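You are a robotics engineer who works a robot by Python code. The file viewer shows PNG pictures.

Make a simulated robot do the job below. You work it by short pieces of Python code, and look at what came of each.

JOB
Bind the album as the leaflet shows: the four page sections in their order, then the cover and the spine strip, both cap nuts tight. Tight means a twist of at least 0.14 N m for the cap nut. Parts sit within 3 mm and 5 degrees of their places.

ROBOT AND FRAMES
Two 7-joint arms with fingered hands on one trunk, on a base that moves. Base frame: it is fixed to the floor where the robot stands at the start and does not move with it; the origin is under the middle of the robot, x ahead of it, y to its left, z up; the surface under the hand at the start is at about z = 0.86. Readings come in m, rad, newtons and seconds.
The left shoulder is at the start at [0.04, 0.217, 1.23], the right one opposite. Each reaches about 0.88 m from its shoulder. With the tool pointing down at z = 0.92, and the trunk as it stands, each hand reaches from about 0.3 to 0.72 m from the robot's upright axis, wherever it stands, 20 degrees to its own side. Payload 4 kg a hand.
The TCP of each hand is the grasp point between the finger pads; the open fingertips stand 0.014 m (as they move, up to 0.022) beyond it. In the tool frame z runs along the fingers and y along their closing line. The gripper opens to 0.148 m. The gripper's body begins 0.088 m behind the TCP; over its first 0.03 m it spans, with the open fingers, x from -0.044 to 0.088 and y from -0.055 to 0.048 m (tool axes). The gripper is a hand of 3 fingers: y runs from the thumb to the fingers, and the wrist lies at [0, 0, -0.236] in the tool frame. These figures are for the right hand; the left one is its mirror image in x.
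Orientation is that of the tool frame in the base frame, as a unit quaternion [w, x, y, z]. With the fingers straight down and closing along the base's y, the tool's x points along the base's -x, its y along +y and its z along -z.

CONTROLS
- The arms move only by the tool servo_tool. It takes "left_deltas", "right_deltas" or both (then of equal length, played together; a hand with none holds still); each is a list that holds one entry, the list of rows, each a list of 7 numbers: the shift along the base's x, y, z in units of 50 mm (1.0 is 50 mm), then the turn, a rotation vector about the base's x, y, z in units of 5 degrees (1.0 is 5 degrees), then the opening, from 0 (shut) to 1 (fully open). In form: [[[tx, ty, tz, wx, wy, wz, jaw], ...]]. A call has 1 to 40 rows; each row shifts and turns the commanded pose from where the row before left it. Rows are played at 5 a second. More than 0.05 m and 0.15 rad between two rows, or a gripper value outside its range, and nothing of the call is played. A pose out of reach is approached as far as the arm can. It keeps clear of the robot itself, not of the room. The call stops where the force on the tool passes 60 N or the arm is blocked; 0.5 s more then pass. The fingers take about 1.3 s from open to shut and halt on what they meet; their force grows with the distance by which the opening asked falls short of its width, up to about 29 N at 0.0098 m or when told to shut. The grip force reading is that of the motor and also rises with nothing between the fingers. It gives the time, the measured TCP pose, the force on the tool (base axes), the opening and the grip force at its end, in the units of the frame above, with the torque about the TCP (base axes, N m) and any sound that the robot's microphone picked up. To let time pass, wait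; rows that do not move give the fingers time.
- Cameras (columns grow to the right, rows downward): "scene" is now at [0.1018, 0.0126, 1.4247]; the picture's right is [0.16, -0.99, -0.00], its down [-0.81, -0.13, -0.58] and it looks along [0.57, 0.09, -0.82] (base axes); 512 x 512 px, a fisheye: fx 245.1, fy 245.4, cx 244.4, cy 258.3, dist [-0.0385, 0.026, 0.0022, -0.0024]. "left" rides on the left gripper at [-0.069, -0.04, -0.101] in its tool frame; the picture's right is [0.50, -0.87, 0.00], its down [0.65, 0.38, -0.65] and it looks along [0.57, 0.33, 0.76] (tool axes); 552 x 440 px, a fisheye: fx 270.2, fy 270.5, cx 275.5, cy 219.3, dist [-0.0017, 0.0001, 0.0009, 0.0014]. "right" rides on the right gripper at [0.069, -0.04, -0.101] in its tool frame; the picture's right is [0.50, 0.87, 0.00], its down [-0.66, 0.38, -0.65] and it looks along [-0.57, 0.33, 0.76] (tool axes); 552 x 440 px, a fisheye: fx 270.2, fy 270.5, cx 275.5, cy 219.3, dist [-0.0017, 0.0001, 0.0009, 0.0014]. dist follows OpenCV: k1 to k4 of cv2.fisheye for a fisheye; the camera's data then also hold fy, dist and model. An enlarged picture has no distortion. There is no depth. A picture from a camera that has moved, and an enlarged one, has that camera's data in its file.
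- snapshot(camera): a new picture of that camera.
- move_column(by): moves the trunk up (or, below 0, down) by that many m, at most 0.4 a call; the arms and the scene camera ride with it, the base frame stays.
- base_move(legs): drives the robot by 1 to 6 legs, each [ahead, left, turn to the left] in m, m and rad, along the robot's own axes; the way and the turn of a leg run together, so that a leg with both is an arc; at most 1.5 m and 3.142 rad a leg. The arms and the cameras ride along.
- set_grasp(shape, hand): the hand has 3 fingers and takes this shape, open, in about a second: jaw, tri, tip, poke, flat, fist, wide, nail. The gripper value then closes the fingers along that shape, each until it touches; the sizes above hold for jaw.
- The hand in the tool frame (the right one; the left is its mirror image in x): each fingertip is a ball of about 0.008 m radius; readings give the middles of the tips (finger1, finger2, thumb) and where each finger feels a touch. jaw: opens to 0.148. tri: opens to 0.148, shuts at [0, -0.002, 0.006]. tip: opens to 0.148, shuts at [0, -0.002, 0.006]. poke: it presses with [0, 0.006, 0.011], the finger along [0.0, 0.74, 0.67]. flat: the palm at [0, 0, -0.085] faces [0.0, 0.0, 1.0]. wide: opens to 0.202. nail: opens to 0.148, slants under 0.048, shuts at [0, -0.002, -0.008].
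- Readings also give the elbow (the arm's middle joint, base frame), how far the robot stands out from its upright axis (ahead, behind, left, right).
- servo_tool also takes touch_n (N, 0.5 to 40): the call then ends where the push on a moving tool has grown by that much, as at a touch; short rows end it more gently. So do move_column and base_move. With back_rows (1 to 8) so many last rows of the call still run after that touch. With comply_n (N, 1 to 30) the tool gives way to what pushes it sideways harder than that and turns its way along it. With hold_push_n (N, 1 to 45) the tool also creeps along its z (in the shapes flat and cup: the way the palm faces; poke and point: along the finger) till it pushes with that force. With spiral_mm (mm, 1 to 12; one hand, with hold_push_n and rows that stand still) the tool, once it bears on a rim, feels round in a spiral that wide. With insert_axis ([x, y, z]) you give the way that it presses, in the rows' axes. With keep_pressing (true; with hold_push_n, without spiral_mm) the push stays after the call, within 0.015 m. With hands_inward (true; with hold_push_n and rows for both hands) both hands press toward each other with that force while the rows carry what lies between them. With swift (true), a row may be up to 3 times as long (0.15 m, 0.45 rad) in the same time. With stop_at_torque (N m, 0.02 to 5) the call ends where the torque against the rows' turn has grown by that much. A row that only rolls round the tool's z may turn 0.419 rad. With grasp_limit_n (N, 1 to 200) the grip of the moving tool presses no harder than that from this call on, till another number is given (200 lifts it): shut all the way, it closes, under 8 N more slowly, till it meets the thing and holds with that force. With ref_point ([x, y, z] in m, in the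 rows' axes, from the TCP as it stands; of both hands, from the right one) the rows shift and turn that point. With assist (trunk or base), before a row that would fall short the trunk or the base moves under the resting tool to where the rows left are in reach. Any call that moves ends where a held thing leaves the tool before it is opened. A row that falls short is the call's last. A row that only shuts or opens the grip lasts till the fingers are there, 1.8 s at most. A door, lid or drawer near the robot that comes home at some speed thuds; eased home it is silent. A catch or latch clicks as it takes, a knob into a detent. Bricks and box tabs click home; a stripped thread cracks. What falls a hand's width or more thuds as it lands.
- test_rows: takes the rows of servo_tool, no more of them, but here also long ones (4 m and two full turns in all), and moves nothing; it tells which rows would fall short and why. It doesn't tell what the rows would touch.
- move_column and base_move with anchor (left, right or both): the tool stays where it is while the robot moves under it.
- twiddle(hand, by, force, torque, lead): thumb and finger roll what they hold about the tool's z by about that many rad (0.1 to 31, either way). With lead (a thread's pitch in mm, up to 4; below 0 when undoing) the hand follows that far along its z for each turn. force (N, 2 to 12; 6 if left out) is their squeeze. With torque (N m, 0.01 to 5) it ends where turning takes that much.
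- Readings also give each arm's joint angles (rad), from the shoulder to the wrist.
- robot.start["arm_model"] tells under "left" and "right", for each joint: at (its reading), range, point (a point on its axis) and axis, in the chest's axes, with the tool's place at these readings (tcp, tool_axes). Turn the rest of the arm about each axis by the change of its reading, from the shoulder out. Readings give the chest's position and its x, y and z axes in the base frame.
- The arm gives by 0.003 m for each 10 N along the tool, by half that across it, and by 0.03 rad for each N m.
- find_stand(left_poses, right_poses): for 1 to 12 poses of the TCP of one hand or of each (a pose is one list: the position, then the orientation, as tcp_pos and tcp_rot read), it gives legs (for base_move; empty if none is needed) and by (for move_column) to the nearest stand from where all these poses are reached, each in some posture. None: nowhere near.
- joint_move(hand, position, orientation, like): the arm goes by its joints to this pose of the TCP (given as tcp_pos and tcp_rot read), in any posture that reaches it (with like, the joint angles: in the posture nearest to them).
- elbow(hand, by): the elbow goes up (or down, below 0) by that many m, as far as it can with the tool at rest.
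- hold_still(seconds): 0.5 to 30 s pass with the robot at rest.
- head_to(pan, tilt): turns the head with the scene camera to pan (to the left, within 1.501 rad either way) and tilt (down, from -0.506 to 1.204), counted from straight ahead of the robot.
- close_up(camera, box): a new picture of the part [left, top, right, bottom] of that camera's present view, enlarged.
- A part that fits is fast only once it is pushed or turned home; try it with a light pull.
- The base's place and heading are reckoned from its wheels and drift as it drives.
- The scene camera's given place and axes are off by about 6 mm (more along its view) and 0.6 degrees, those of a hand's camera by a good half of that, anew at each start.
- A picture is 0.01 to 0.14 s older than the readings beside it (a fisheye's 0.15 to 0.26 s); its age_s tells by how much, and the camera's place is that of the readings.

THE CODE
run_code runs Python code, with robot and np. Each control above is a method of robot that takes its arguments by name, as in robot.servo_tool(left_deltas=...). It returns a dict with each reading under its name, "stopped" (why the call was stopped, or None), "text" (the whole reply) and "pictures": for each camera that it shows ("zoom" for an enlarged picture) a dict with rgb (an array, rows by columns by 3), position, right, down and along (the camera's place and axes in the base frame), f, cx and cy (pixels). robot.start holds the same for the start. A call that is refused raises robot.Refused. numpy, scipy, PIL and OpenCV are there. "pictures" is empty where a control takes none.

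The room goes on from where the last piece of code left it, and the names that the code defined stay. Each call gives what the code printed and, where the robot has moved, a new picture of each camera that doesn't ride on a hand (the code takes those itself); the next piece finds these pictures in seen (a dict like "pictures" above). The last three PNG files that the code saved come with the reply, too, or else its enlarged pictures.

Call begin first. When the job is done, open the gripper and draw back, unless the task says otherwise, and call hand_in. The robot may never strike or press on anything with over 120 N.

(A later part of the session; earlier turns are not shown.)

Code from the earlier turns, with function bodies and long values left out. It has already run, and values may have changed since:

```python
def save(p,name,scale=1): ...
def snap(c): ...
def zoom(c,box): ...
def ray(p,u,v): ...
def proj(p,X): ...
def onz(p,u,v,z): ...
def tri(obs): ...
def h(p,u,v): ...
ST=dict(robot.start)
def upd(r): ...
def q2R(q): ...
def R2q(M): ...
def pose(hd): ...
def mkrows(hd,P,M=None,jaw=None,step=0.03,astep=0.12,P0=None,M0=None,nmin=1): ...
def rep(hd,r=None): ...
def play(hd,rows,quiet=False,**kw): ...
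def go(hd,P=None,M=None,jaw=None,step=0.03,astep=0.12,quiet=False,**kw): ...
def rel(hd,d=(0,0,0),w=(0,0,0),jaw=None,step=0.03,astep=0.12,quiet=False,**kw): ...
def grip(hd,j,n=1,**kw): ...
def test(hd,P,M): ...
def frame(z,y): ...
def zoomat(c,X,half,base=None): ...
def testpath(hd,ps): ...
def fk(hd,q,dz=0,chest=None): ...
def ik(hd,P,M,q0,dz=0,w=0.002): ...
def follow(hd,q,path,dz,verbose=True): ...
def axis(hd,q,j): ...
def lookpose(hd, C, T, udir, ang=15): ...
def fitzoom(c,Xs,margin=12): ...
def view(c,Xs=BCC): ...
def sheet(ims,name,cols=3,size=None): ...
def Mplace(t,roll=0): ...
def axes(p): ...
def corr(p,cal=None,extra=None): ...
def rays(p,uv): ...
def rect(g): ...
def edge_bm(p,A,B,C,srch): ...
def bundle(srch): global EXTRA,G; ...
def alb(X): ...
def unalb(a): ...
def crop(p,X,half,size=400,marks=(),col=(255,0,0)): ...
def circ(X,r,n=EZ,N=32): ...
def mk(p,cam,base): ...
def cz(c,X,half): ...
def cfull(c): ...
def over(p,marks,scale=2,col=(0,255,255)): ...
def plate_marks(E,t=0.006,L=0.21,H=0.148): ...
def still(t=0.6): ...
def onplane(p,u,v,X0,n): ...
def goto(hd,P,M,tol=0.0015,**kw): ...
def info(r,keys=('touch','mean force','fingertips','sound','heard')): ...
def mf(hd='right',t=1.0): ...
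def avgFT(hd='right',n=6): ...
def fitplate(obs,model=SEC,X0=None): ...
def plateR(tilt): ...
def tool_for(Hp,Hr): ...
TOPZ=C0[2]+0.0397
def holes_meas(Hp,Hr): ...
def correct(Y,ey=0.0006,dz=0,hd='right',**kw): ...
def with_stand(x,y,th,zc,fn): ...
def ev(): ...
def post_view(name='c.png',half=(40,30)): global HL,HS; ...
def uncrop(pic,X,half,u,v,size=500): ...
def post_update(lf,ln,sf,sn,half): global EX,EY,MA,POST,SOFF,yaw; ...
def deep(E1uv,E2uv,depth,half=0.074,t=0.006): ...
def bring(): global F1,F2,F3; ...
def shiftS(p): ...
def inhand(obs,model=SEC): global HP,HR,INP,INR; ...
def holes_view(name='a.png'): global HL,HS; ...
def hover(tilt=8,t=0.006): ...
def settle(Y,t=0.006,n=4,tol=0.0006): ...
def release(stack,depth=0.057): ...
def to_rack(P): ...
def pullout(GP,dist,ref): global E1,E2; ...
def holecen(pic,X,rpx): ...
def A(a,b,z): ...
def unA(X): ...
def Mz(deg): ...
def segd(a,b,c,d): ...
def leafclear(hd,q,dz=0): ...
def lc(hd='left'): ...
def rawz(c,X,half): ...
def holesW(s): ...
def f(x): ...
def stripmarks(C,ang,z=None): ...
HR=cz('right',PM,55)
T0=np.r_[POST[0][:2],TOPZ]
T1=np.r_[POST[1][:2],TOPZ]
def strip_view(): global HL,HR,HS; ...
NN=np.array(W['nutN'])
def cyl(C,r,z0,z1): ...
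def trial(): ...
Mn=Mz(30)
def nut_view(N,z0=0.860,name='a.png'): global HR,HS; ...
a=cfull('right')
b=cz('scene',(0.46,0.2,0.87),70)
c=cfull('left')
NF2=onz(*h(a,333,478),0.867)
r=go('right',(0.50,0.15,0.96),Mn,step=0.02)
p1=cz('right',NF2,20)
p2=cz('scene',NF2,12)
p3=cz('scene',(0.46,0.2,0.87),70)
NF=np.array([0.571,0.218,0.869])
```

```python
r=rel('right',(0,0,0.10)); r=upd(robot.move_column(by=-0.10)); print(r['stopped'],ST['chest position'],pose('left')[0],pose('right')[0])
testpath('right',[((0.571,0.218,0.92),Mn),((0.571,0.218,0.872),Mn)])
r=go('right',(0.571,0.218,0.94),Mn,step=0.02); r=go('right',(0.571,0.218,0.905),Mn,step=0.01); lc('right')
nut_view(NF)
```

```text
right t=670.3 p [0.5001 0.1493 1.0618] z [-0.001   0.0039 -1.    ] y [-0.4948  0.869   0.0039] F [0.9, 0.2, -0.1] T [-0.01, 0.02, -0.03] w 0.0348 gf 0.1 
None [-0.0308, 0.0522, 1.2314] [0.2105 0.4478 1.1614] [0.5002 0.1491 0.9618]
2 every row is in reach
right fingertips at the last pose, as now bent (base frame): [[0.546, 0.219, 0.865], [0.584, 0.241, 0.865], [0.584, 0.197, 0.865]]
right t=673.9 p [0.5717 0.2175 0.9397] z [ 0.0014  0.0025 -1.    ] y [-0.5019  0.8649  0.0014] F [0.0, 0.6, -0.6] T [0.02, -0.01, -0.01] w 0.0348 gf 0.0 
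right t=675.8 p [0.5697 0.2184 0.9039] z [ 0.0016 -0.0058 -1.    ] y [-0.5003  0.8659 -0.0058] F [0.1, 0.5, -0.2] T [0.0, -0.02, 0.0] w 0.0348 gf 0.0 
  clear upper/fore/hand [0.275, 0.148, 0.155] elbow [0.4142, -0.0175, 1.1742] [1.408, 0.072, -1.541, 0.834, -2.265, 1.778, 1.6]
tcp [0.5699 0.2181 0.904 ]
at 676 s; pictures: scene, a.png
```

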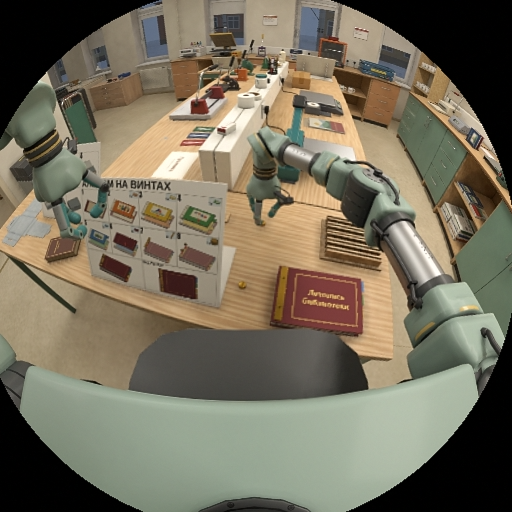

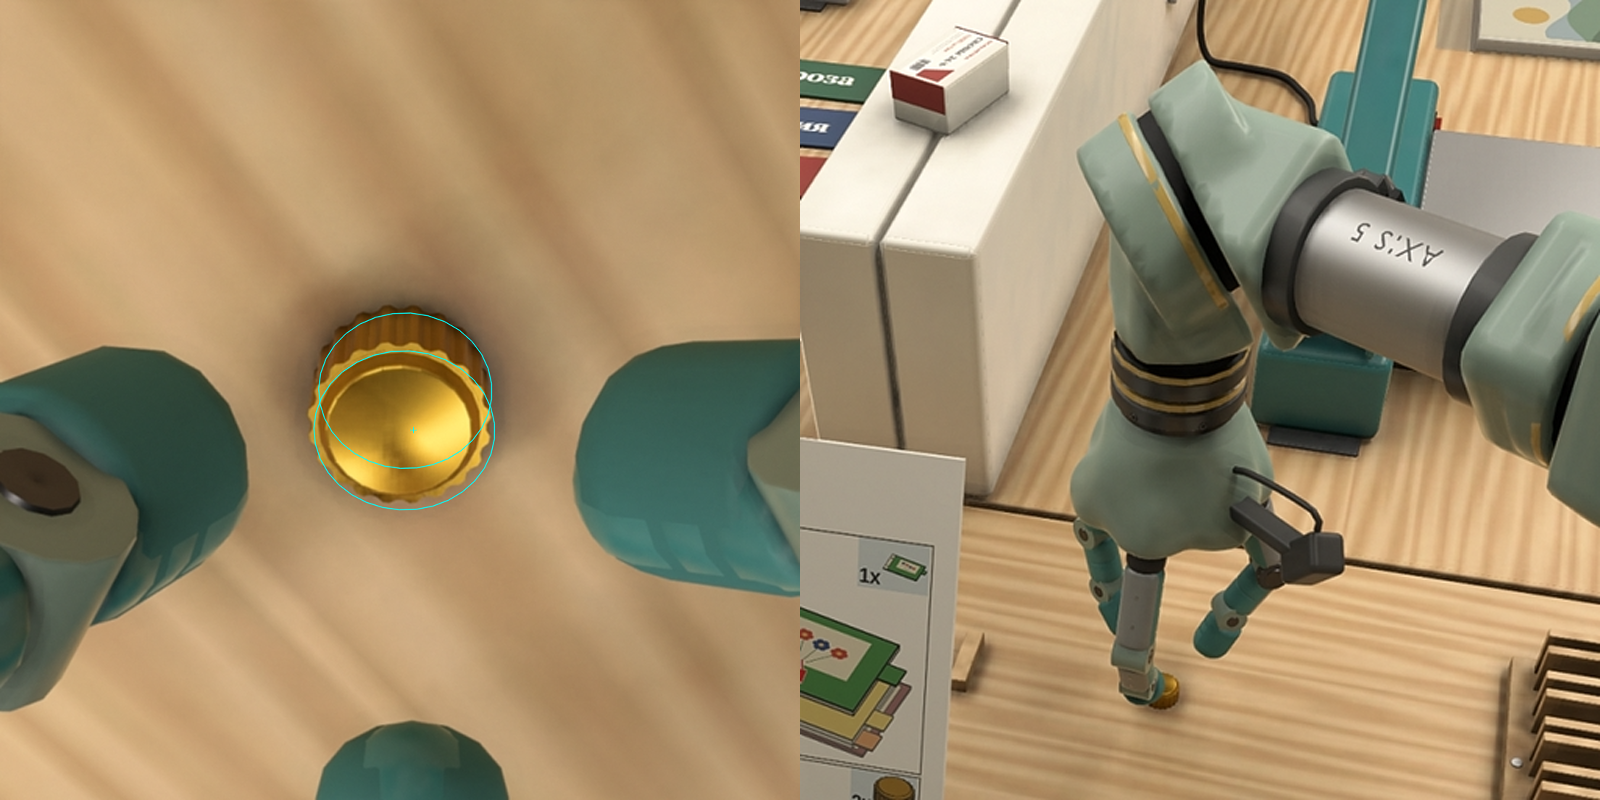

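```python
def sp(pic,u,v,size=800): 
    s=pic['rgb'].shape[1]/size; return (pic,(u+.5)*s-.5,(v+.5)*s-.5)
NF=onz(*sp(HR,399,422),0.869); P,M=pose('right'); print(NF,(NF-P)*1e3)
d=NF-P; d[2]=-0.022
r=rel('right',d,step=0.006,touch_n=3); still(); print(pose('right')[0])
r=rel('right',(0,0,-0.010),step=0.001,touch_n=1.5); mf('right')
nut_view(NF)
```

```text
[0.5708 0.2165 0.869 ] [  0.8687  -1.5945 -35.    ]
right t=677.6 p [0.5711 0.2177 0.8813] z [-0.0004 -0.0063 -1.    ] y [-0.5003  0.8659 -0.0053] F [-0.1, 0.3, -0.7] T [0.01, -0.01, 0.01] w 0.0348 gf 0.1 
[0.5711 0.2179 0.8814]
right t=680.9 p [0.5715 0.2167 0.8755] z [ 0.0016 -0.0058 -1.    ] y [-0.5003  0.8659 -0.0058] F [-0.2, -0.7, 0.1] T [0.0, -0.01, -0.01] w 0.0351 gf 0.0 STOP:stopped in row 10 (right hand): the force on the tool changed by as much as was asked; the commanded pose now lies on the row's line, as far along as the tool got
right meanF [0.01, -0.05, 0.74] T [-0.01, 0.01, -0.01] tips [[0.0225, 0.014, 0.0062], [-0.0217, 0.0128, 0.0059], [-0.0001, -0.0258, 0.0059]] touch [[0.0198, 0.0158, 0.0149], None, None] w 0.0351 gf 0.0
tcp [0.5723 0.2174 0.8757]
at 682 s; pictures: scene, a.png
```

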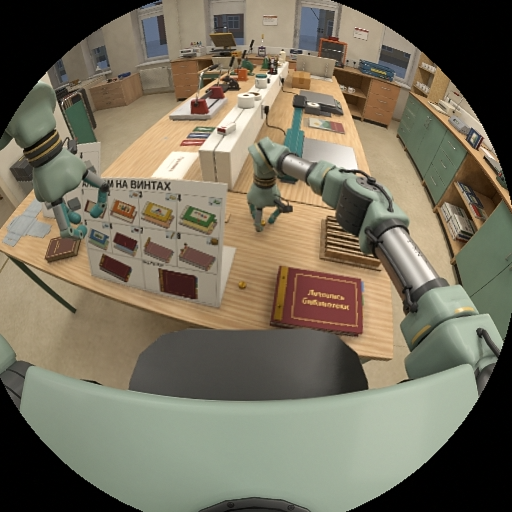

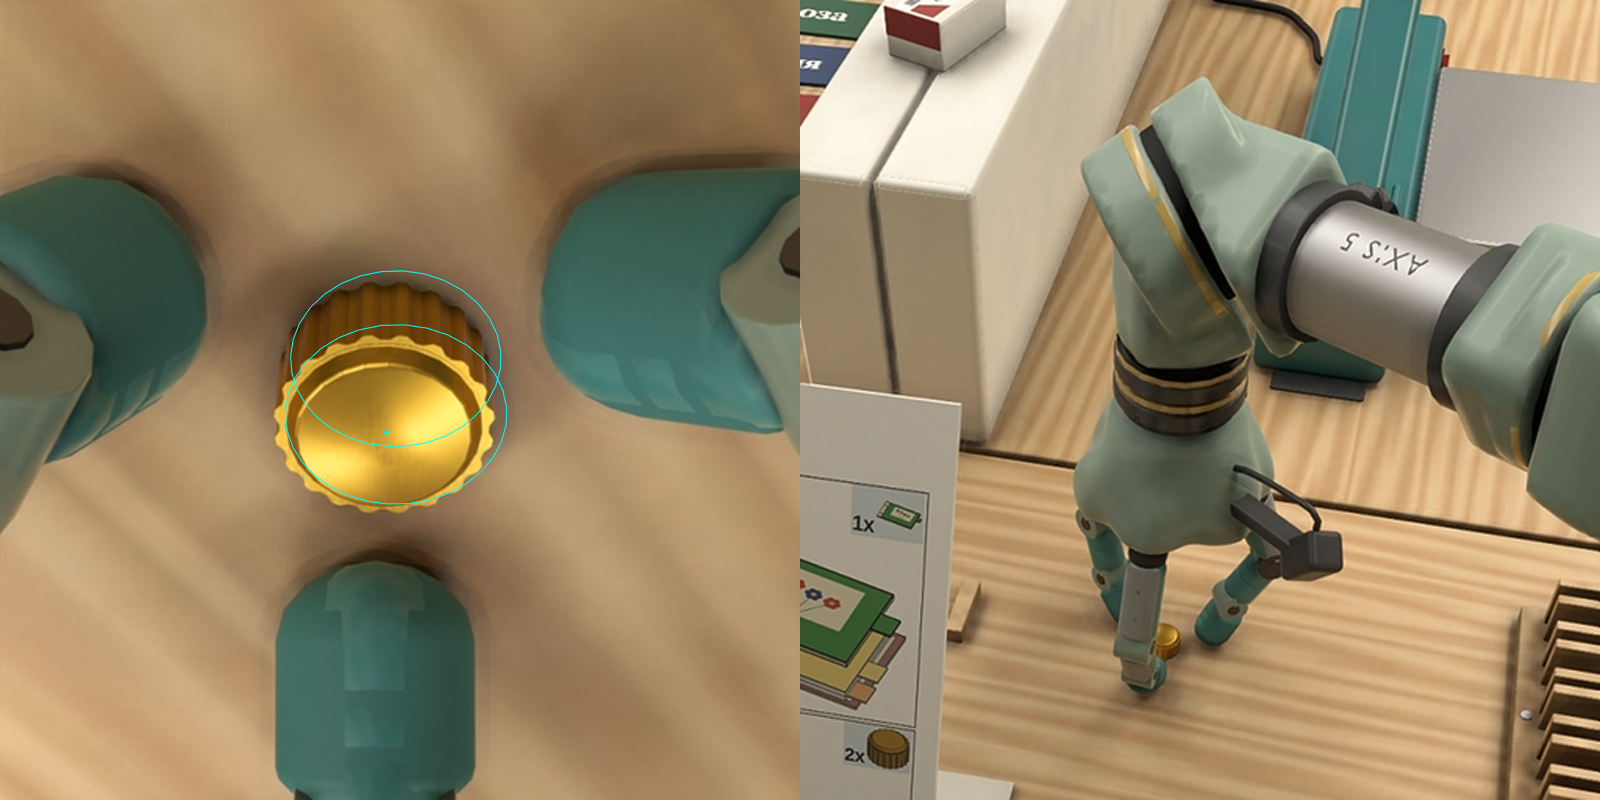

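```python
r=grip('right',0.16,n=2,grasp_limit_n=5); mf('right')
r=grip('right',0.10,n=3,grasp_limit_n=5); mf('right')
nut_view(NF)
```

```text
right t=683.5 p [0.5723 0.2173 0.8753] z [ 0.0016 -0.0058 -1.    ] y [-0.5003  0.8659 -0.0058] F [0.3, -0.5, -1.0] T [-0.01, 0.0, 0.03] w 0.0249 gf 3.8 
    right_touch: [[0.0076, 0.0065, 0.006], [-0.0088, 0.0039, 0.0064], [0.0011, -0.0089, 0.0056]]
right meanF [-0.26, 0.09, 0.37] T [-0.01, 0.01, 0.04] tips [[0.0156, 0.0095, 0.0058], [-0.0163, 0.0084, 0.0067], [-0.0005, -0.0192, 0.0064]] touch [[0.0127, 0.0111, 0.0154], [-0.0138, 0.013, 0.0155], None] w 0.0232 gf 0.0
right t=685.6 p [0.5723 0.2174 0.8754] z [ 0.0016 -0.0058 -1.    ] y [-0.5003  0.8659 -0.0058] F [0.6, -0.2, -0.4] T [-0.01, -0.03, -0.03] w 0.0205 gf 5.5 
    right_touch: [[0.0081, 0.0052, 0.0061], [-0.0082, 0.0038, 0.0057], [0.0008, -0.0098, 0.006]]
right meanF [-0.16, 0.0, 0.24] T [0.01, 0.01, -0.02] tips [[0.0138, 0.0072, 0.0046], [-0.0128, 0.0078, 0.0057], [-0.0001, -0.0161, 0.0051]] touch [[0.0084, 0.0055, 0.0059], [-0.0077, 0.0039, 0.006], [0.0004, -0.0099, 0.006]] w 0.0205 gf 5.2
tcp [0.5723 0.2174 0.8754]
at 687 s; pictures: scene, a.png
```

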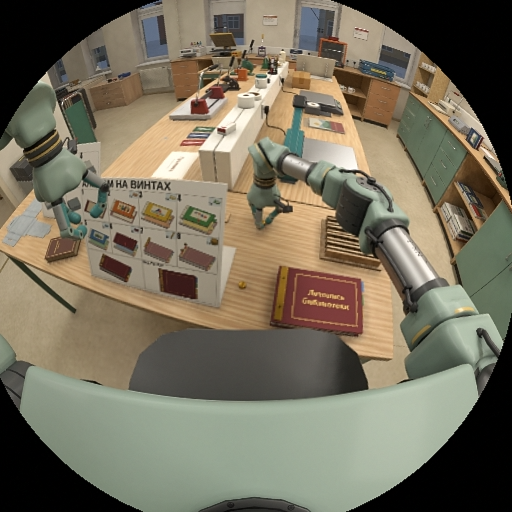

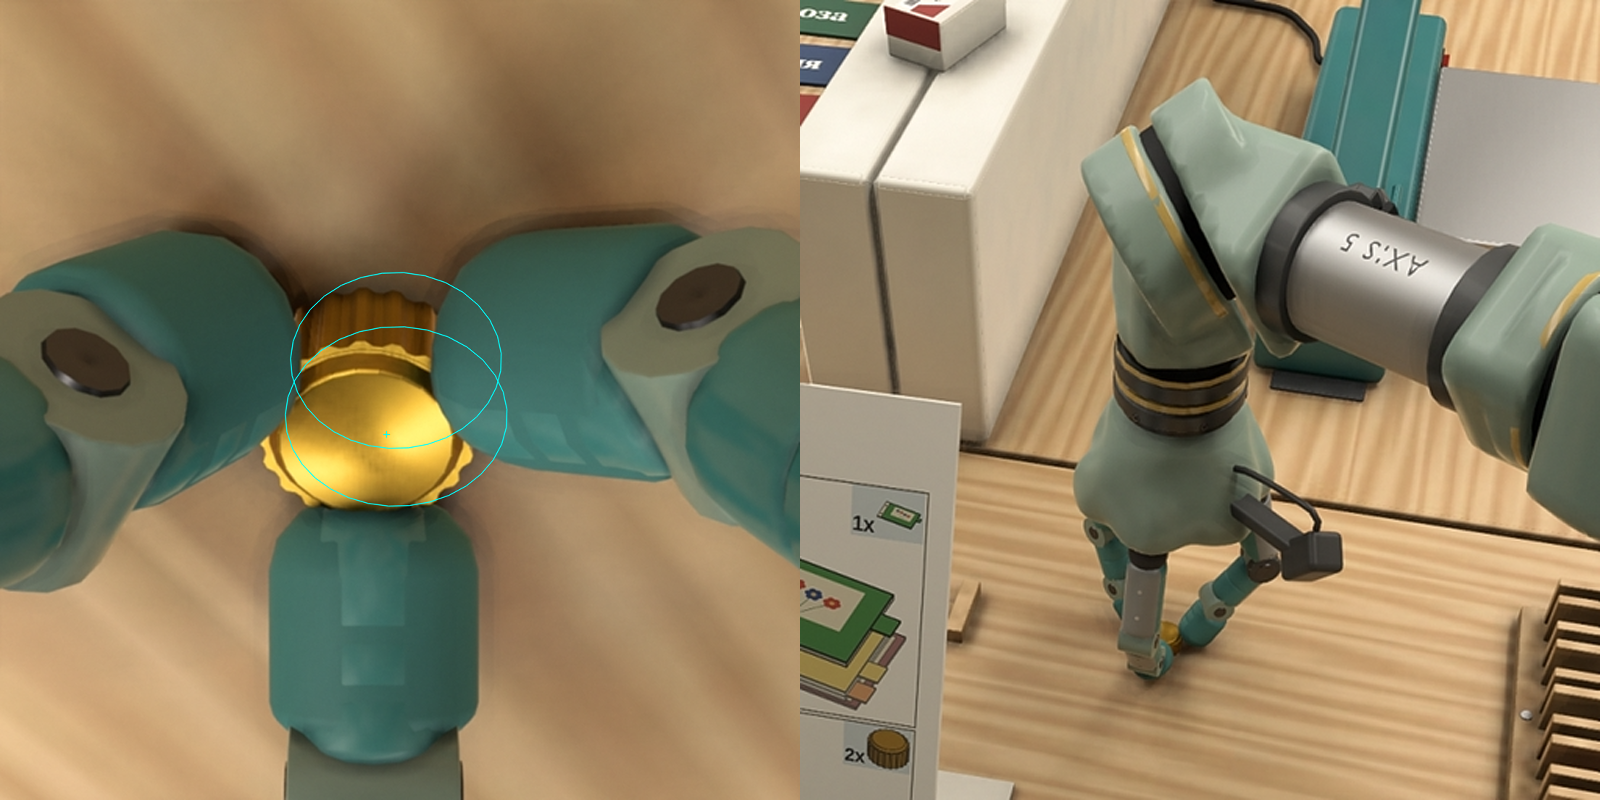

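```python
P0,M0=pose('right'); G0=cz('right',P0+M0@[0,0,0.008],50)
r=rel('right',(0,0,0.015),step=0.003); mf('right',2.0)
P,M=pose('right'); G1=cz('right',P+M@[0,0,0.008],50); G2=cz('scene',P,10)
sheet([G0,G1,G2],'a.png',3,600)
```

```text
right t=688.7 p [0.5719 0.2172 0.8895] z [ 0.0016 -0.0058 -1.    ] y [-0.5003  0.8659 -0.0058] F [0.5, 0.6, 0.1] T [-0.03, 0.02, -0.01] w 0.0205 gf 4.8 
    right_touch: [[0.0081, 0.0055, 0.0055], [-0.008, 0.0035, 0.0065], [0.0012, -0.01, 0.0071]]
right meanF [-0.03, -0.04, -0.05] T [0.01, 0.01, 0.0] tips [[0.0138, 0.0072, 0.0046], [-0.0128, 0.0078, 0.0057], [-0.0001, -0.0161, 0.0051]] touch [[0.0083, 0.0048, 0.0055], [-0.0084, 0.0044, 0.0067], [0.0012, -0.0102, 0.0058]] w 0.0205 gf 4.9
at 691 s; pictures: scene, a.png
```

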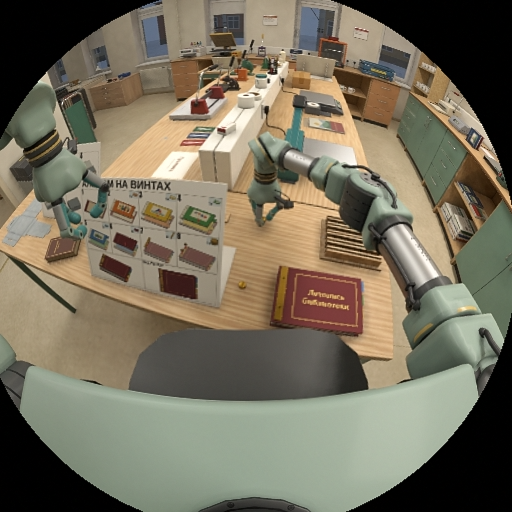

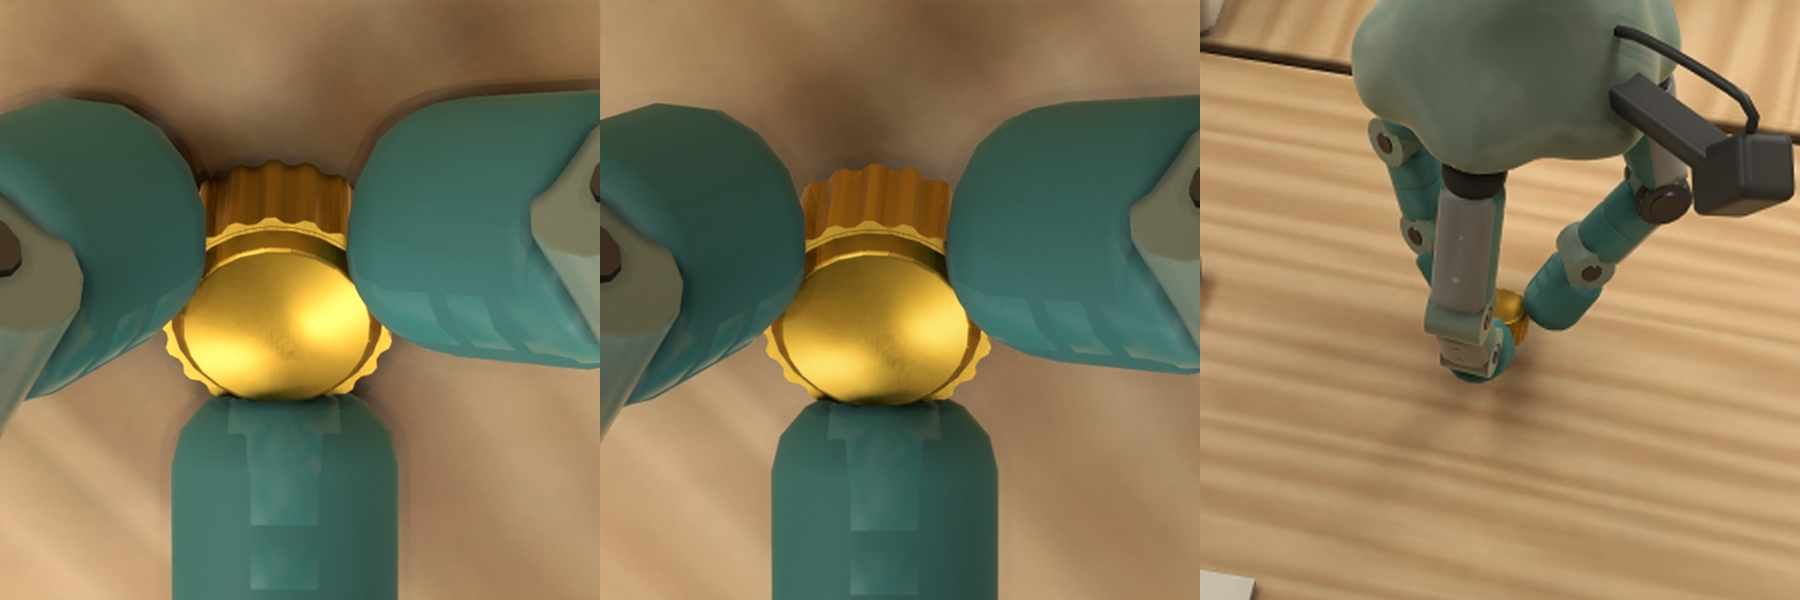

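```python
PF=np.array([0.382,0.106,TOPZ]); PN=np.array([0.303,0.093,TOPZ])
testpath('right',[((0.55,0.19,0.94),Mn),((0.382,0.106,0.94),Mz(8.8)),((0.382,0.106,0.94),Mz(128.8))])
r=go('right',(0.565,0.21,0.94),Mn,step=0.015); r=go('right',(0.382,0.106,0.94),Mz(8.8),step=0.02,astep=0.08); lc('right'); mf('right')
V=[]
def pv(X,half=45):
    still(); P,M=pose('right'); p=cz('right',X+[0,0,0.008],half); V.append((p,P,M)); print(P)
    return over(p,[X]+cyl(np.r_[P[:2],0],0.010,P[2]-0.0153,P[2]-0.0063))
ims=[pv(PF)]
r=go('right',(0.382,0.106,0.94),Mz(128.8),step=0.02,astep=0.15); lc('right'); ims.append(pv(PF))
r=go('right',(0.382,0.106,0.94),Mz(68.8),step=0.02,astep=0.15); lc('right'); ims.append(pv(PF))
HS=cz('scene',PF,12); ims.append(over(HS,[PF]))
sheet(ims,'a.png',2,800)
```

```text
9 every row is in reach
right fingertips at the last pose, as now bent (base frame): [[0.384, 0.092, 0.935], [0.367, 0.111, 0.935], [0.394, 0.116, 0.935]]
right t=691.9 p [0.5626 0.211  0.9408] z [ 0.0025 -0.0014 -1.    ] y [-0.5019  0.8649 -0.0025] F [-0.6, -1.4, 0.6] T [0.0, 0.01, 0.01] w 0.0205 gf 4.7 
    right_touch: [[0.0066, 0.0047, 0.0065], [-0.0094, 0.0048, 0.0061], [0.0004, -0.01, 0.0055]]
right t=695.3 p [0.3832 0.1056 0.9386] z [-0.002  -0.0002 -1.    ] y [-0.1595  0.9872  0.0002] F [0.8, 0.4, 0.0] T [0.0, -0.02, 0.01] w 0.0205 gf 5.3 
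    right_touch: [[0.0071, 0.0056, 0.0047], [-0.008, 0.0044, 0.0058], [0.0011, -0.0098, 0.0063]]
  clear upper/fore/hand [0.425, 0.165, 0.145] elbow [0.4346, -0.171, 1.1614] [1.337, 0.497, -1.464, 2.04, -2.44, 2.033, 2.599]
right meanF [0.12, -0.04, -0.03] T [-0.01, -0.01, 0.01] tips [[0.0131, 0.0064, 0.0043], [-0.0128, 0.0077, 0.0056], [-0.0001, -0.0161, 0.0051]] touch [[0.0072, 0.0051, 0.0053], [-0.008, 0.004, 0.0063], [-0.0001, -0.01, 0.0059]] w 0.0205 gf 4.8
[0.3832 0.1057 0.9386]
right t=700.1 p [0.3822 0.1057 0.941 ] z [ 0.0001 -0.0045 -1.    ] y [-0.7831 -0.6219  0.0027] F [-0.7, -0.5, -0.6] T [0.02, 0.03, -0.03] w 0.0205 gf 4.5 
    right_touch: [[0.0083, 0.0044, 0.0065], [-0.0081, 0.0043, 0.0058], [0.0006, -0.0095, 0.0062]]
  clear upper/fore/hand [0.43, 0.165, 0.145] elbow [0.4421, -0.165, 1.2327] [1.59, 0.482, -1.787, 2.044, -2.15, 1.655, 0.742]
[0.3823 0.1058 0.9411]
right t=702.6 p [0.382  0.1051 0.9398] z [ 0.  0. -1.] y [-0.9334  0.3589  0.    ] F [-0.3, 0.3, -0.6] T [0.02, 0.05, 0.02] w 0.0201 gf 5.0 
    right_touch: [[0.0076, 0.005, 0.0063], [-0.0081, 0.0056, 0.0063], [0.0008, -0.0099, 0.0055]]
  clear upper/fore/hand [0.428, 0.165, 0.145] elbow [0.4396, -0.169, 1.1957] [1.464, 0.499, -1.627, 2.044, -2.286, 1.838, 1.679]
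[0.3821 0.1049 0.9394]
at 703 s; pictures: scene, a.png
```

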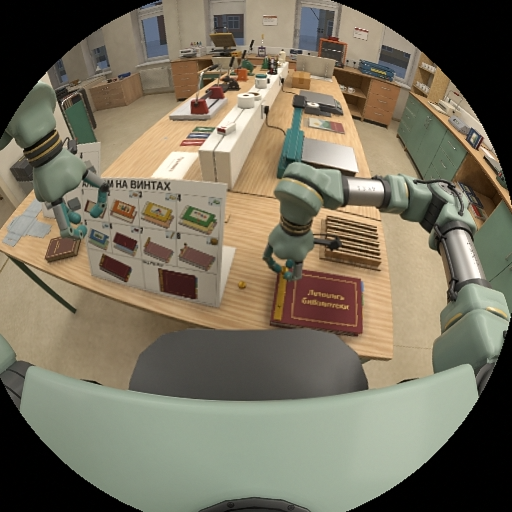

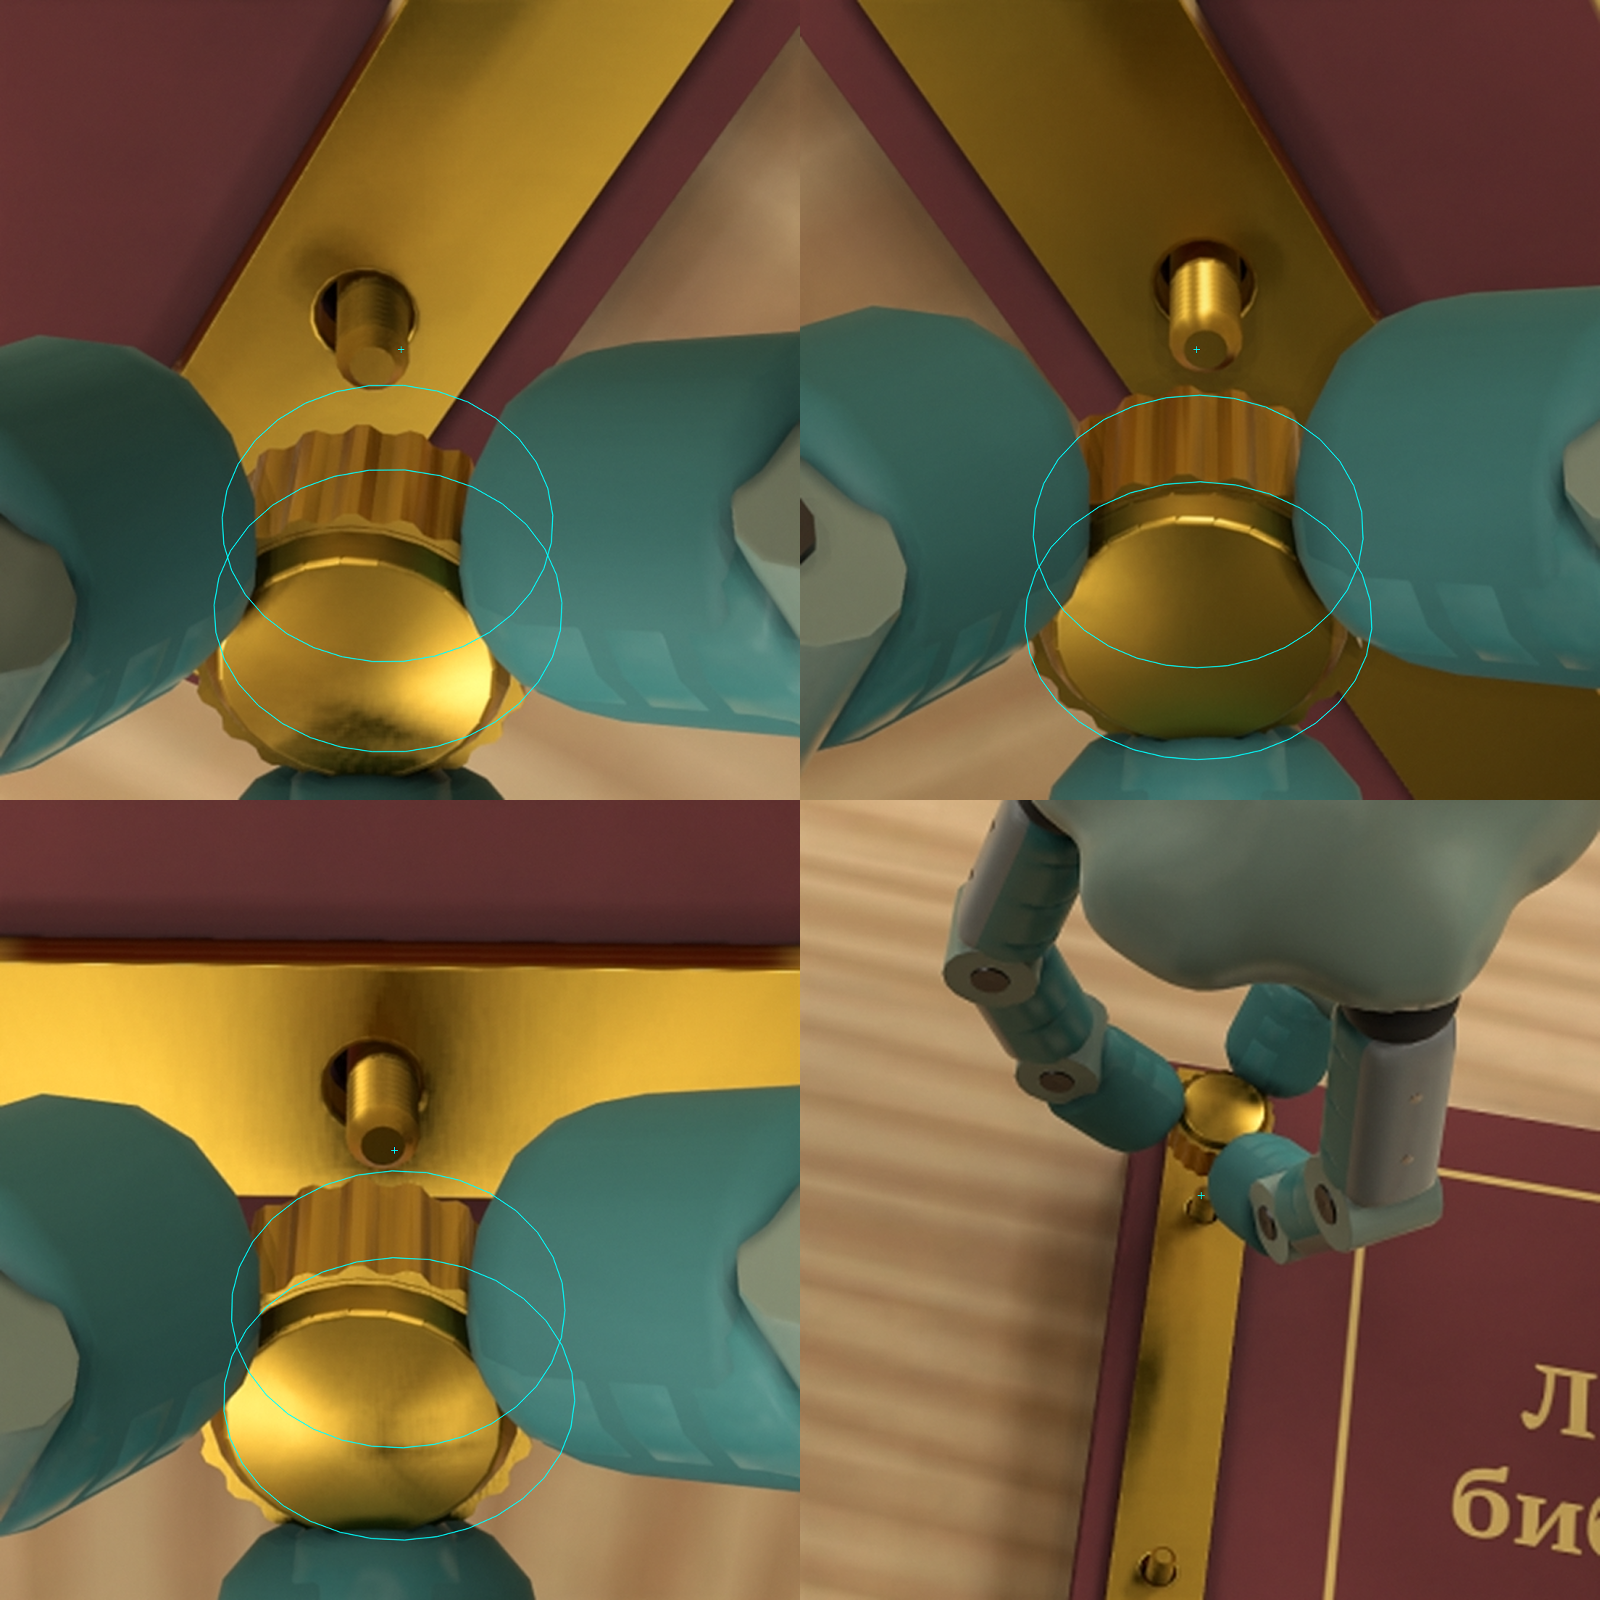

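```python
obs=[((373,366),(362.5,653)),((406,349),(395,613)),((382,346),(366,604))]
for dz in (-0.001,0,0.001):
    for (p,P,M),(a,b) in zip(V,obs):
        zc=p['position'][2]
        Xp=onz(*sp(p,*a),TOPZ+dz+(zc-P[2]-0.101)); Xn=onz(*sp(p,*b),zc-0.101-0.0063)
        print(dz,np.round((Xp-Xn)[:2]*1e3,2),np.round((P+Xp-Xn)[:2],4),round(zc-P[2],4),np.round(M.T@(Xn-P)*1e3,1))
```

```text
-0.001 [-1.59 -0.55] [0.3816 0.1051] 0.1003 [-3.4  0.3  7. ]
-0.001 [-1.85 -0.08] [0.3804 0.1057] 0.0995 [-0.2 -0.1  7.8]
-0.001 [-1.14  1.02] [0.381  0.1059] 0.0989 [-2.2 -0.9  8.4]
0 [-2.04 -0.91] [0.3812 0.1048] 0.1003 [-3.4  0.3  7. ]
0 [-1.31 -0.3 ] [0.381  0.1055] 0.0995 [-0.2 -0.1  7.8]
0 [-1.04  0.44] [0.3811 0.1053] 0.0989 [-2.2 -0.9  8.4]
0.001 [-2.49 -1.27] [0.3807 0.1044] 0.1003 [-3.4  0.3  7. ]
0.001 [-0.76 -0.51] [0.3815 0.1053] 0.0995 [-0.2 -0.1  7.8]
0.001 [-0.95 -0.13] [0.3811 0.1048] 0.0989 [-2.2 -0.9  8.4]
at 703 s; pictures: none, as the robot has not moved
```

```python
r=rel('right',(-0.001,0.0004,-0.003),step=0.002)
V=[]; im1=pv(PF)
r=rel('right',(0,0,-0.014),step=0.003,touch_n=2); still(); print(pose('right')[0])
im2=cz('scene',PF,12)
sheet([im1,im2],'a.png',2,800)
```

```text
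right t=703.8 p [0.3821 0.1057 0.9358] z [ 0.  0. -1.] y [-0.935   0.3547  0.    ] F [0.1, 0.5, -0.3] T [0.0, -0.03, -0.03] w 0.0201 gf 4.6 
    right_touch: [[0.0076, 0.0052, 0.0058], [-0.0077, 0.0046, 0.006], [0.0007, -0.01, 0.0055]]
[0.382  0.1058 0.9357]
right t=705.8 p [0.3815 0.105  0.9234] z [-0.0016 -0.0011 -1.    ] y [-0.935   0.3547  0.0011] F [-0.5, -0.6, -0.2] T [0.01, 0.0, 0.01] w 0.0201 gf 4.5 
    right_touch: [[0.0074, 0.0047, 0.0059], [-0.0079, 0.005, 0.0053], [0.0008, -0.0101, 0.0057]]
[0.3813 0.105  0.9235]
at 706 s; pictures: scene, a.png
```

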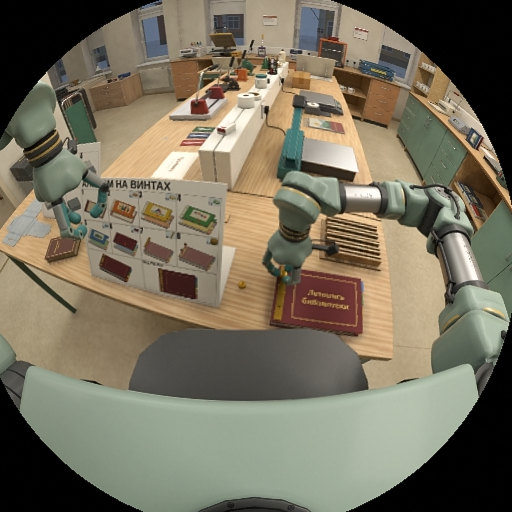

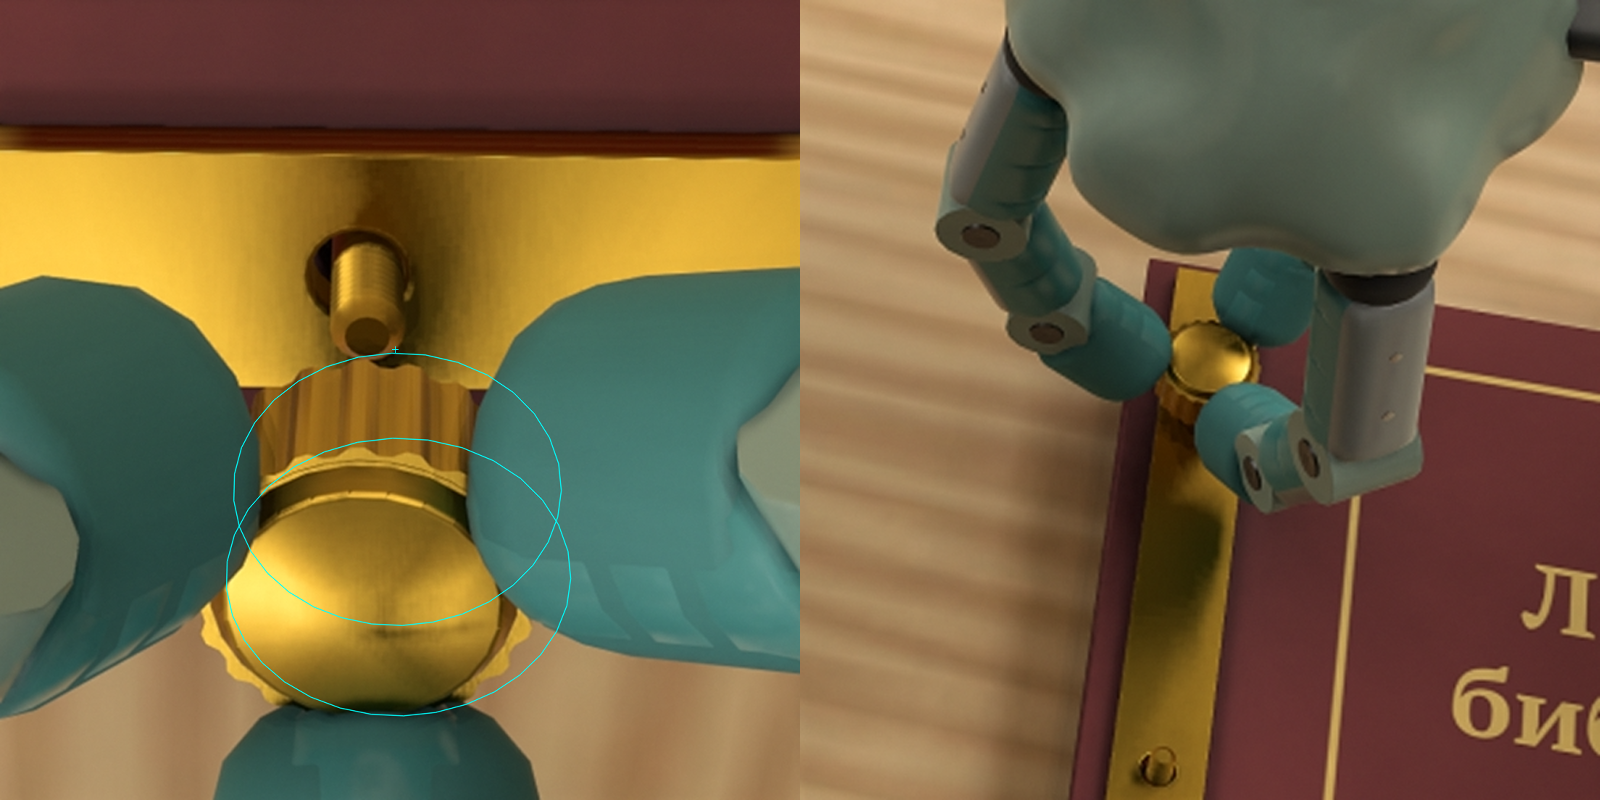

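```python
r=rel('right',(0,0,-0.014),step=0.001,touch_n=2); info(r); mf('right')
def nv(X):
    still(); P,M=pose('right'); print(P)
    sheet([cz('right',P+M@[0,0,0.012],60),cz('scene',X,12)],'a.png',2,800)
nv(PF)
```

```text
right t=708.3 p [0.3813 0.1063 0.9185] z [ 0.  0. -1.] y [-0.935   0.3547  0.    ] F [0.3, 0.0, 1.4] T [0.03, 0.0, -0.05] w 0.0201 gf 4.6 STOP:stopped in row 7 (right hand): the force on the tool changed by as much as was asked; the commanded pose now lies on the row's line, as far along as the tool got
    right_touch: [[0.0072, 0.0043, 0.005], [-0.0074, 0.0053, 0.0056], [0.0007, -0.0105, 0.0061]]
    left_fingertips: [[-0.0197, 0.011, -0.0081], [0.0203, 0.011, -0.0089], [0.0002, -0.0225, -0.0076]]
    right_fingertips: [[0.013, 0.0084, 0.0045], [-0.0128, 0.0077, 0.0056], [-0.0001, -0.0161, 0.0051]]
    right_touch: [[0.0072, 0.0043, 0.005], [-0.0074, 0.0053, 0.0056], [0.0007, -0.0105, 0.0061]]
right meanF [-0.23, 0.29, 1.01] T [-0.01, -0.02, 0.01] tips [[0.0125, 0.0068, 0.0053], [-0.0128, 0.0077, 0.0056], [-0.0001, -0.0161, 0.0051]] touch [[0.0086, 0.0048, 0.0045], [-0.009, 0.005, 0.0062], [0.0017, -0.0095, 0.0058]] w 0.02 gf 5.1
[0.3813 0.1063 0.9185]
at 710 s; pictures: scene, a.png
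```

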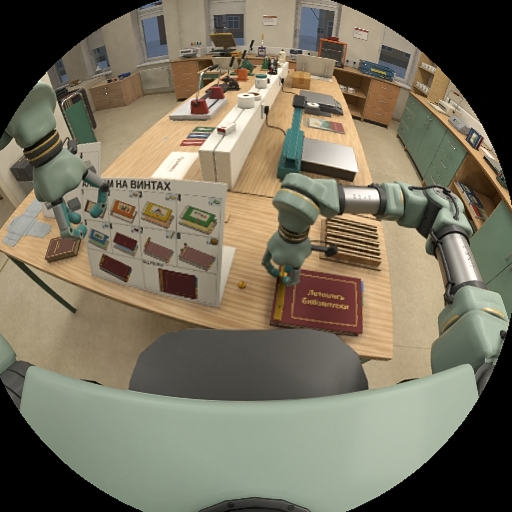

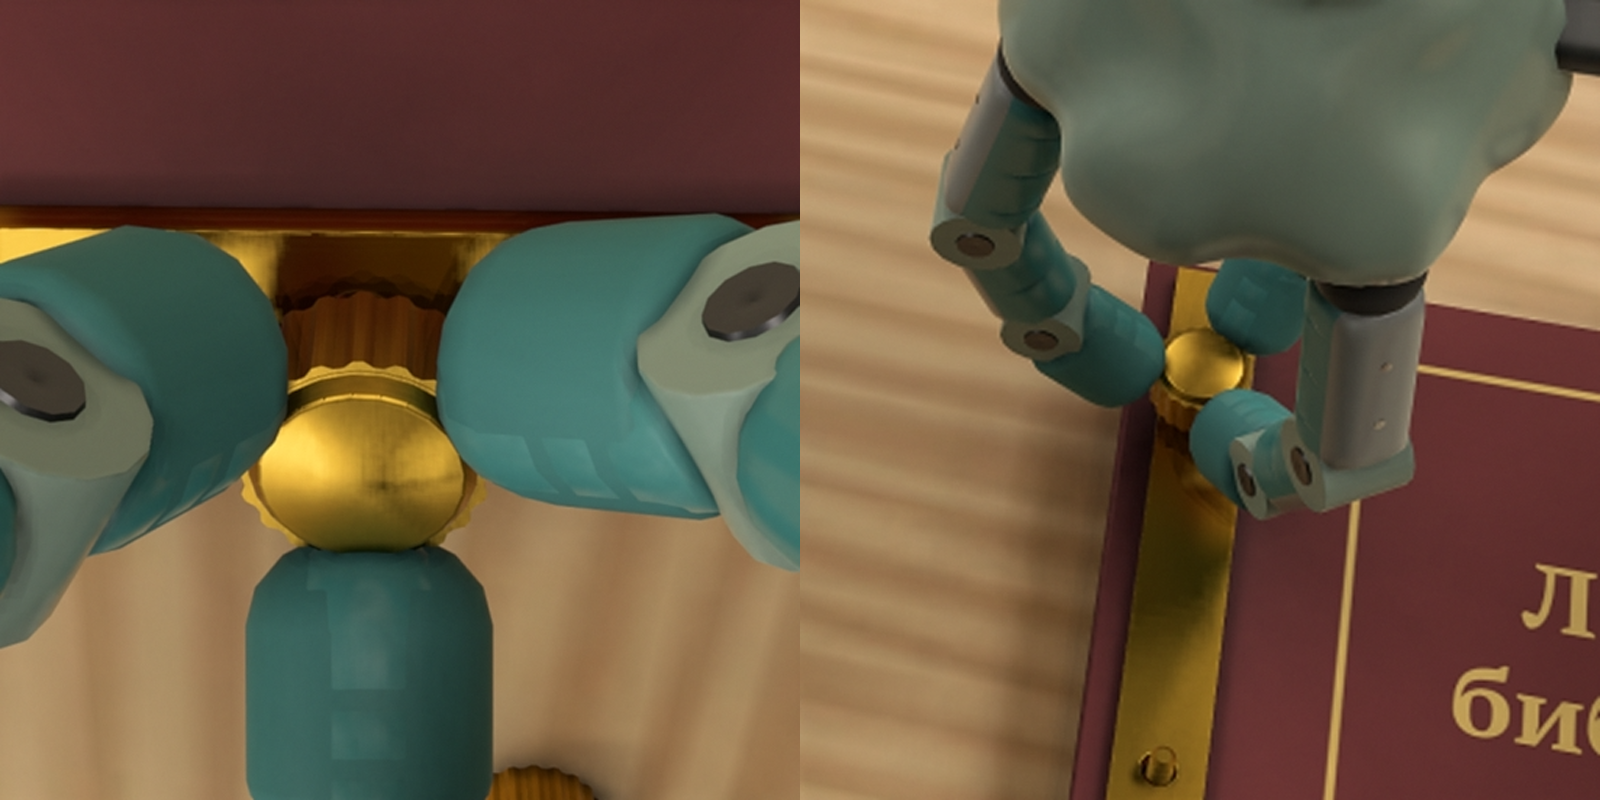

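```python
HS2=cz('scene',PF,12); P,M=pose('right')
ims=[crop(HS,PF,50,600),crop(HS2,PF,50,600),crop(HS,PN,50,600),crop(HS2,PN,50,600)]
sheet(ims,'a.png',2,600)
print(pose('left'),ST['left_joint angles'])
for C in ([0.10,0.42,1.0],[0.08,0.48,1.02],[0.12,0.36,1.0]):
    for ang in (60,70):
        Pq,Mq=lookpose('left',np.array(C),PF,[0,0,-1],ang) if False else lookpose('left',np.array(C),PF,[0,0,1],ang)
        q,e=ik('left',Pq,Mq,np.array(ST['left_joint angles'])); print(C,ang,Pq.round(3),Mq[:,2].round(2),q.round(2),round(e,4),fk('left',q)[2][3].round(3))
```

```text
(array([0.2102, 0.447 , 1.1592]), array([[-0.4342, -0.9008,  0.0028],
       [-0.9008,  0.4342, -0.0006],
       [-0.0006, -0.0028, -1.    ]])) [2.414, 1.026, -2.051, 2.149, -1.709, 1.915, -0.387]
[0.1, 0.42, 1.0] 60 [0.171 0.341 0.927] [ 0.2  -0.22 -0.96] [ 1.35  1.16 -1.7   2.51 -2.28  1.36  1.9 ] 0.0156 [-0.021  0.628  1.192]
[0.1, 0.42, 1.0] 70 [0.161 0.352 0.91 ] [ 0.08 -0.09 -0.99] [ 1.32  1.05 -1.69  2.51 -2.4   1.62  1.91] 0.0102 [0.015 0.619 1.178]
[0.08, 0.48, 1.02] 60 [0.146 0.398 0.945] [ 0.18 -0.22 -0.96] [ 1.76  1.37 -2.07  2.51 -2.11  1.26  1.65] 0.0058 [-0.096  0.633  1.237]
[0.08, 0.48, 1.02] 70 [0.137 0.41  0.928] [ 0.07 -0.09 -0.99] [ 1.64  1.27 -1.99  2.51 -2.25  1.47  1.7 ] 0.0056 [-0.058  0.634  1.23 ]
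[0.12, 0.36, 1.0] 60 [0.194 0.288 0.923] [ 0.19 -0.18 -0.97] [ 1.11  0.88 -1.39  2.51 -2.49  1.75  2.02] 0.0169 [0.058 0.592 1.124]
[0.12, 0.36, 1.0] 70 [0.183 0.298 0.906] [ 0.06 -0.06 -1.  ] [ 1.17  0.8  -1.52  2.51 -2.57  1.92  2.05] 0.0058 [0.089 0.58  1.128]
at 710 s; pictures: a.png
```

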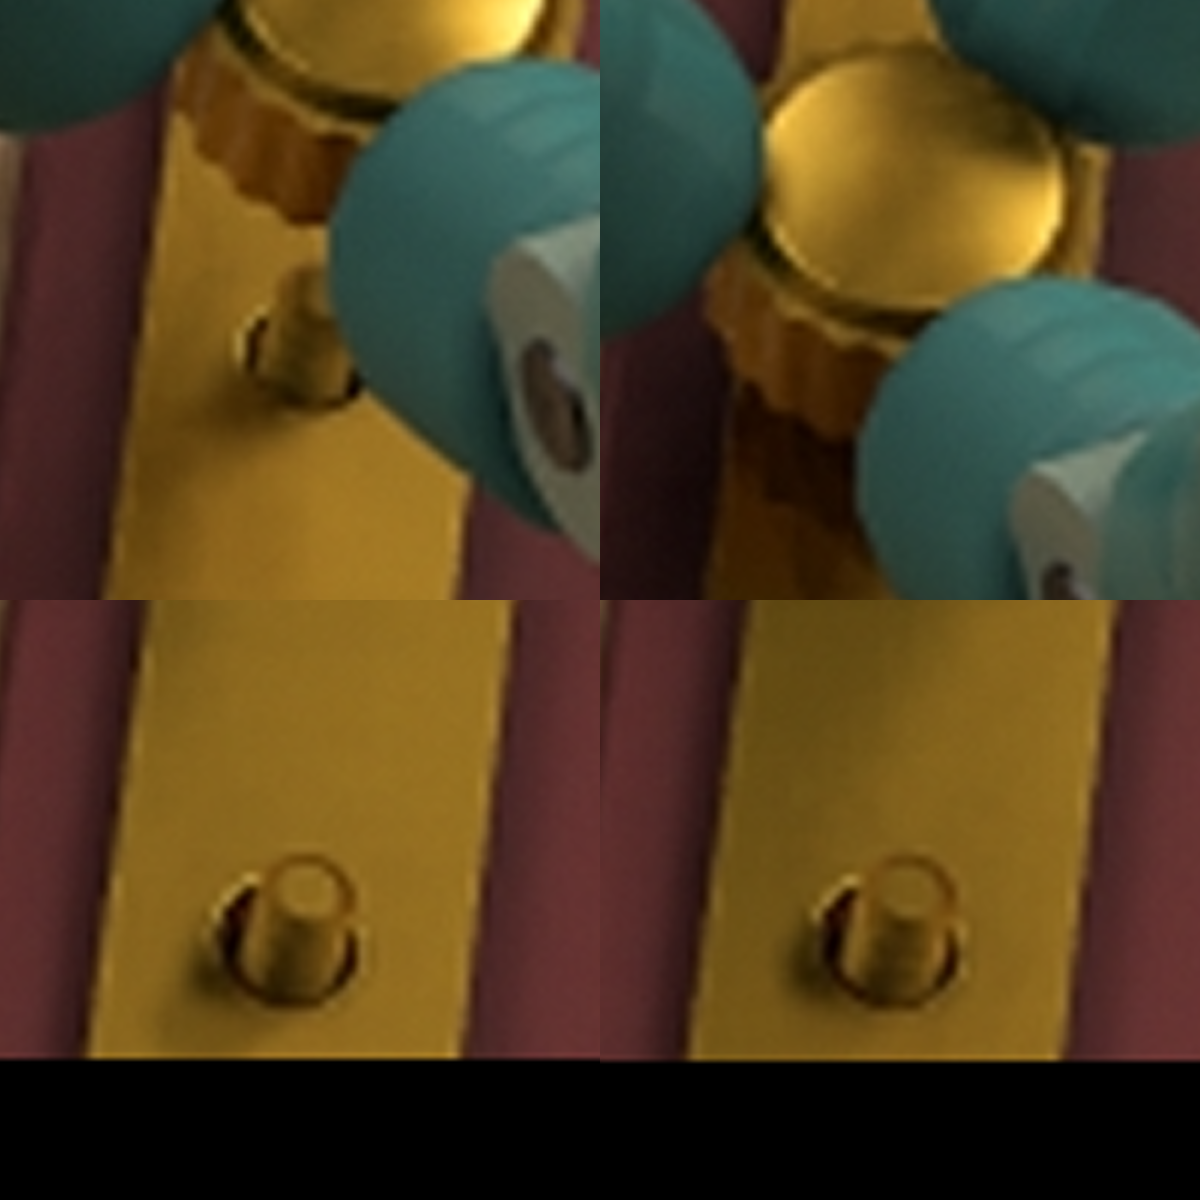

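```python
Xp=onz(*uncrop(HS,PF,50,320,303,600),TOPZ); r1=onz(*uncrop(HS,PN,50,308,292,600),TOPZ); r2=onz(*uncrop(HS2,PN,50,310,293,600),TOPZ)
for zz in (0.913,0.914,0.915):
    Xn=onz(*uncrop(HS2,PF,50,313,179,600),zz); print(zz,(Xp+(r2-r1)-Xn)*1e3)
print(Xp,r1,np.linalg.norm(Xp-r1))
```

```text
0.913 [ -0.9382  -2.0255 -10.0586]
0.914 [ -0.3051  -1.9906 -11.0586]
0.915 [  0.3279  -1.9556 -12.0586]
[0.3822 0.105  0.9029] [0.3035 0.0927 0.9029] 0.07957968926547546
at 710 s; pictures: none, as the robot has not moved
```

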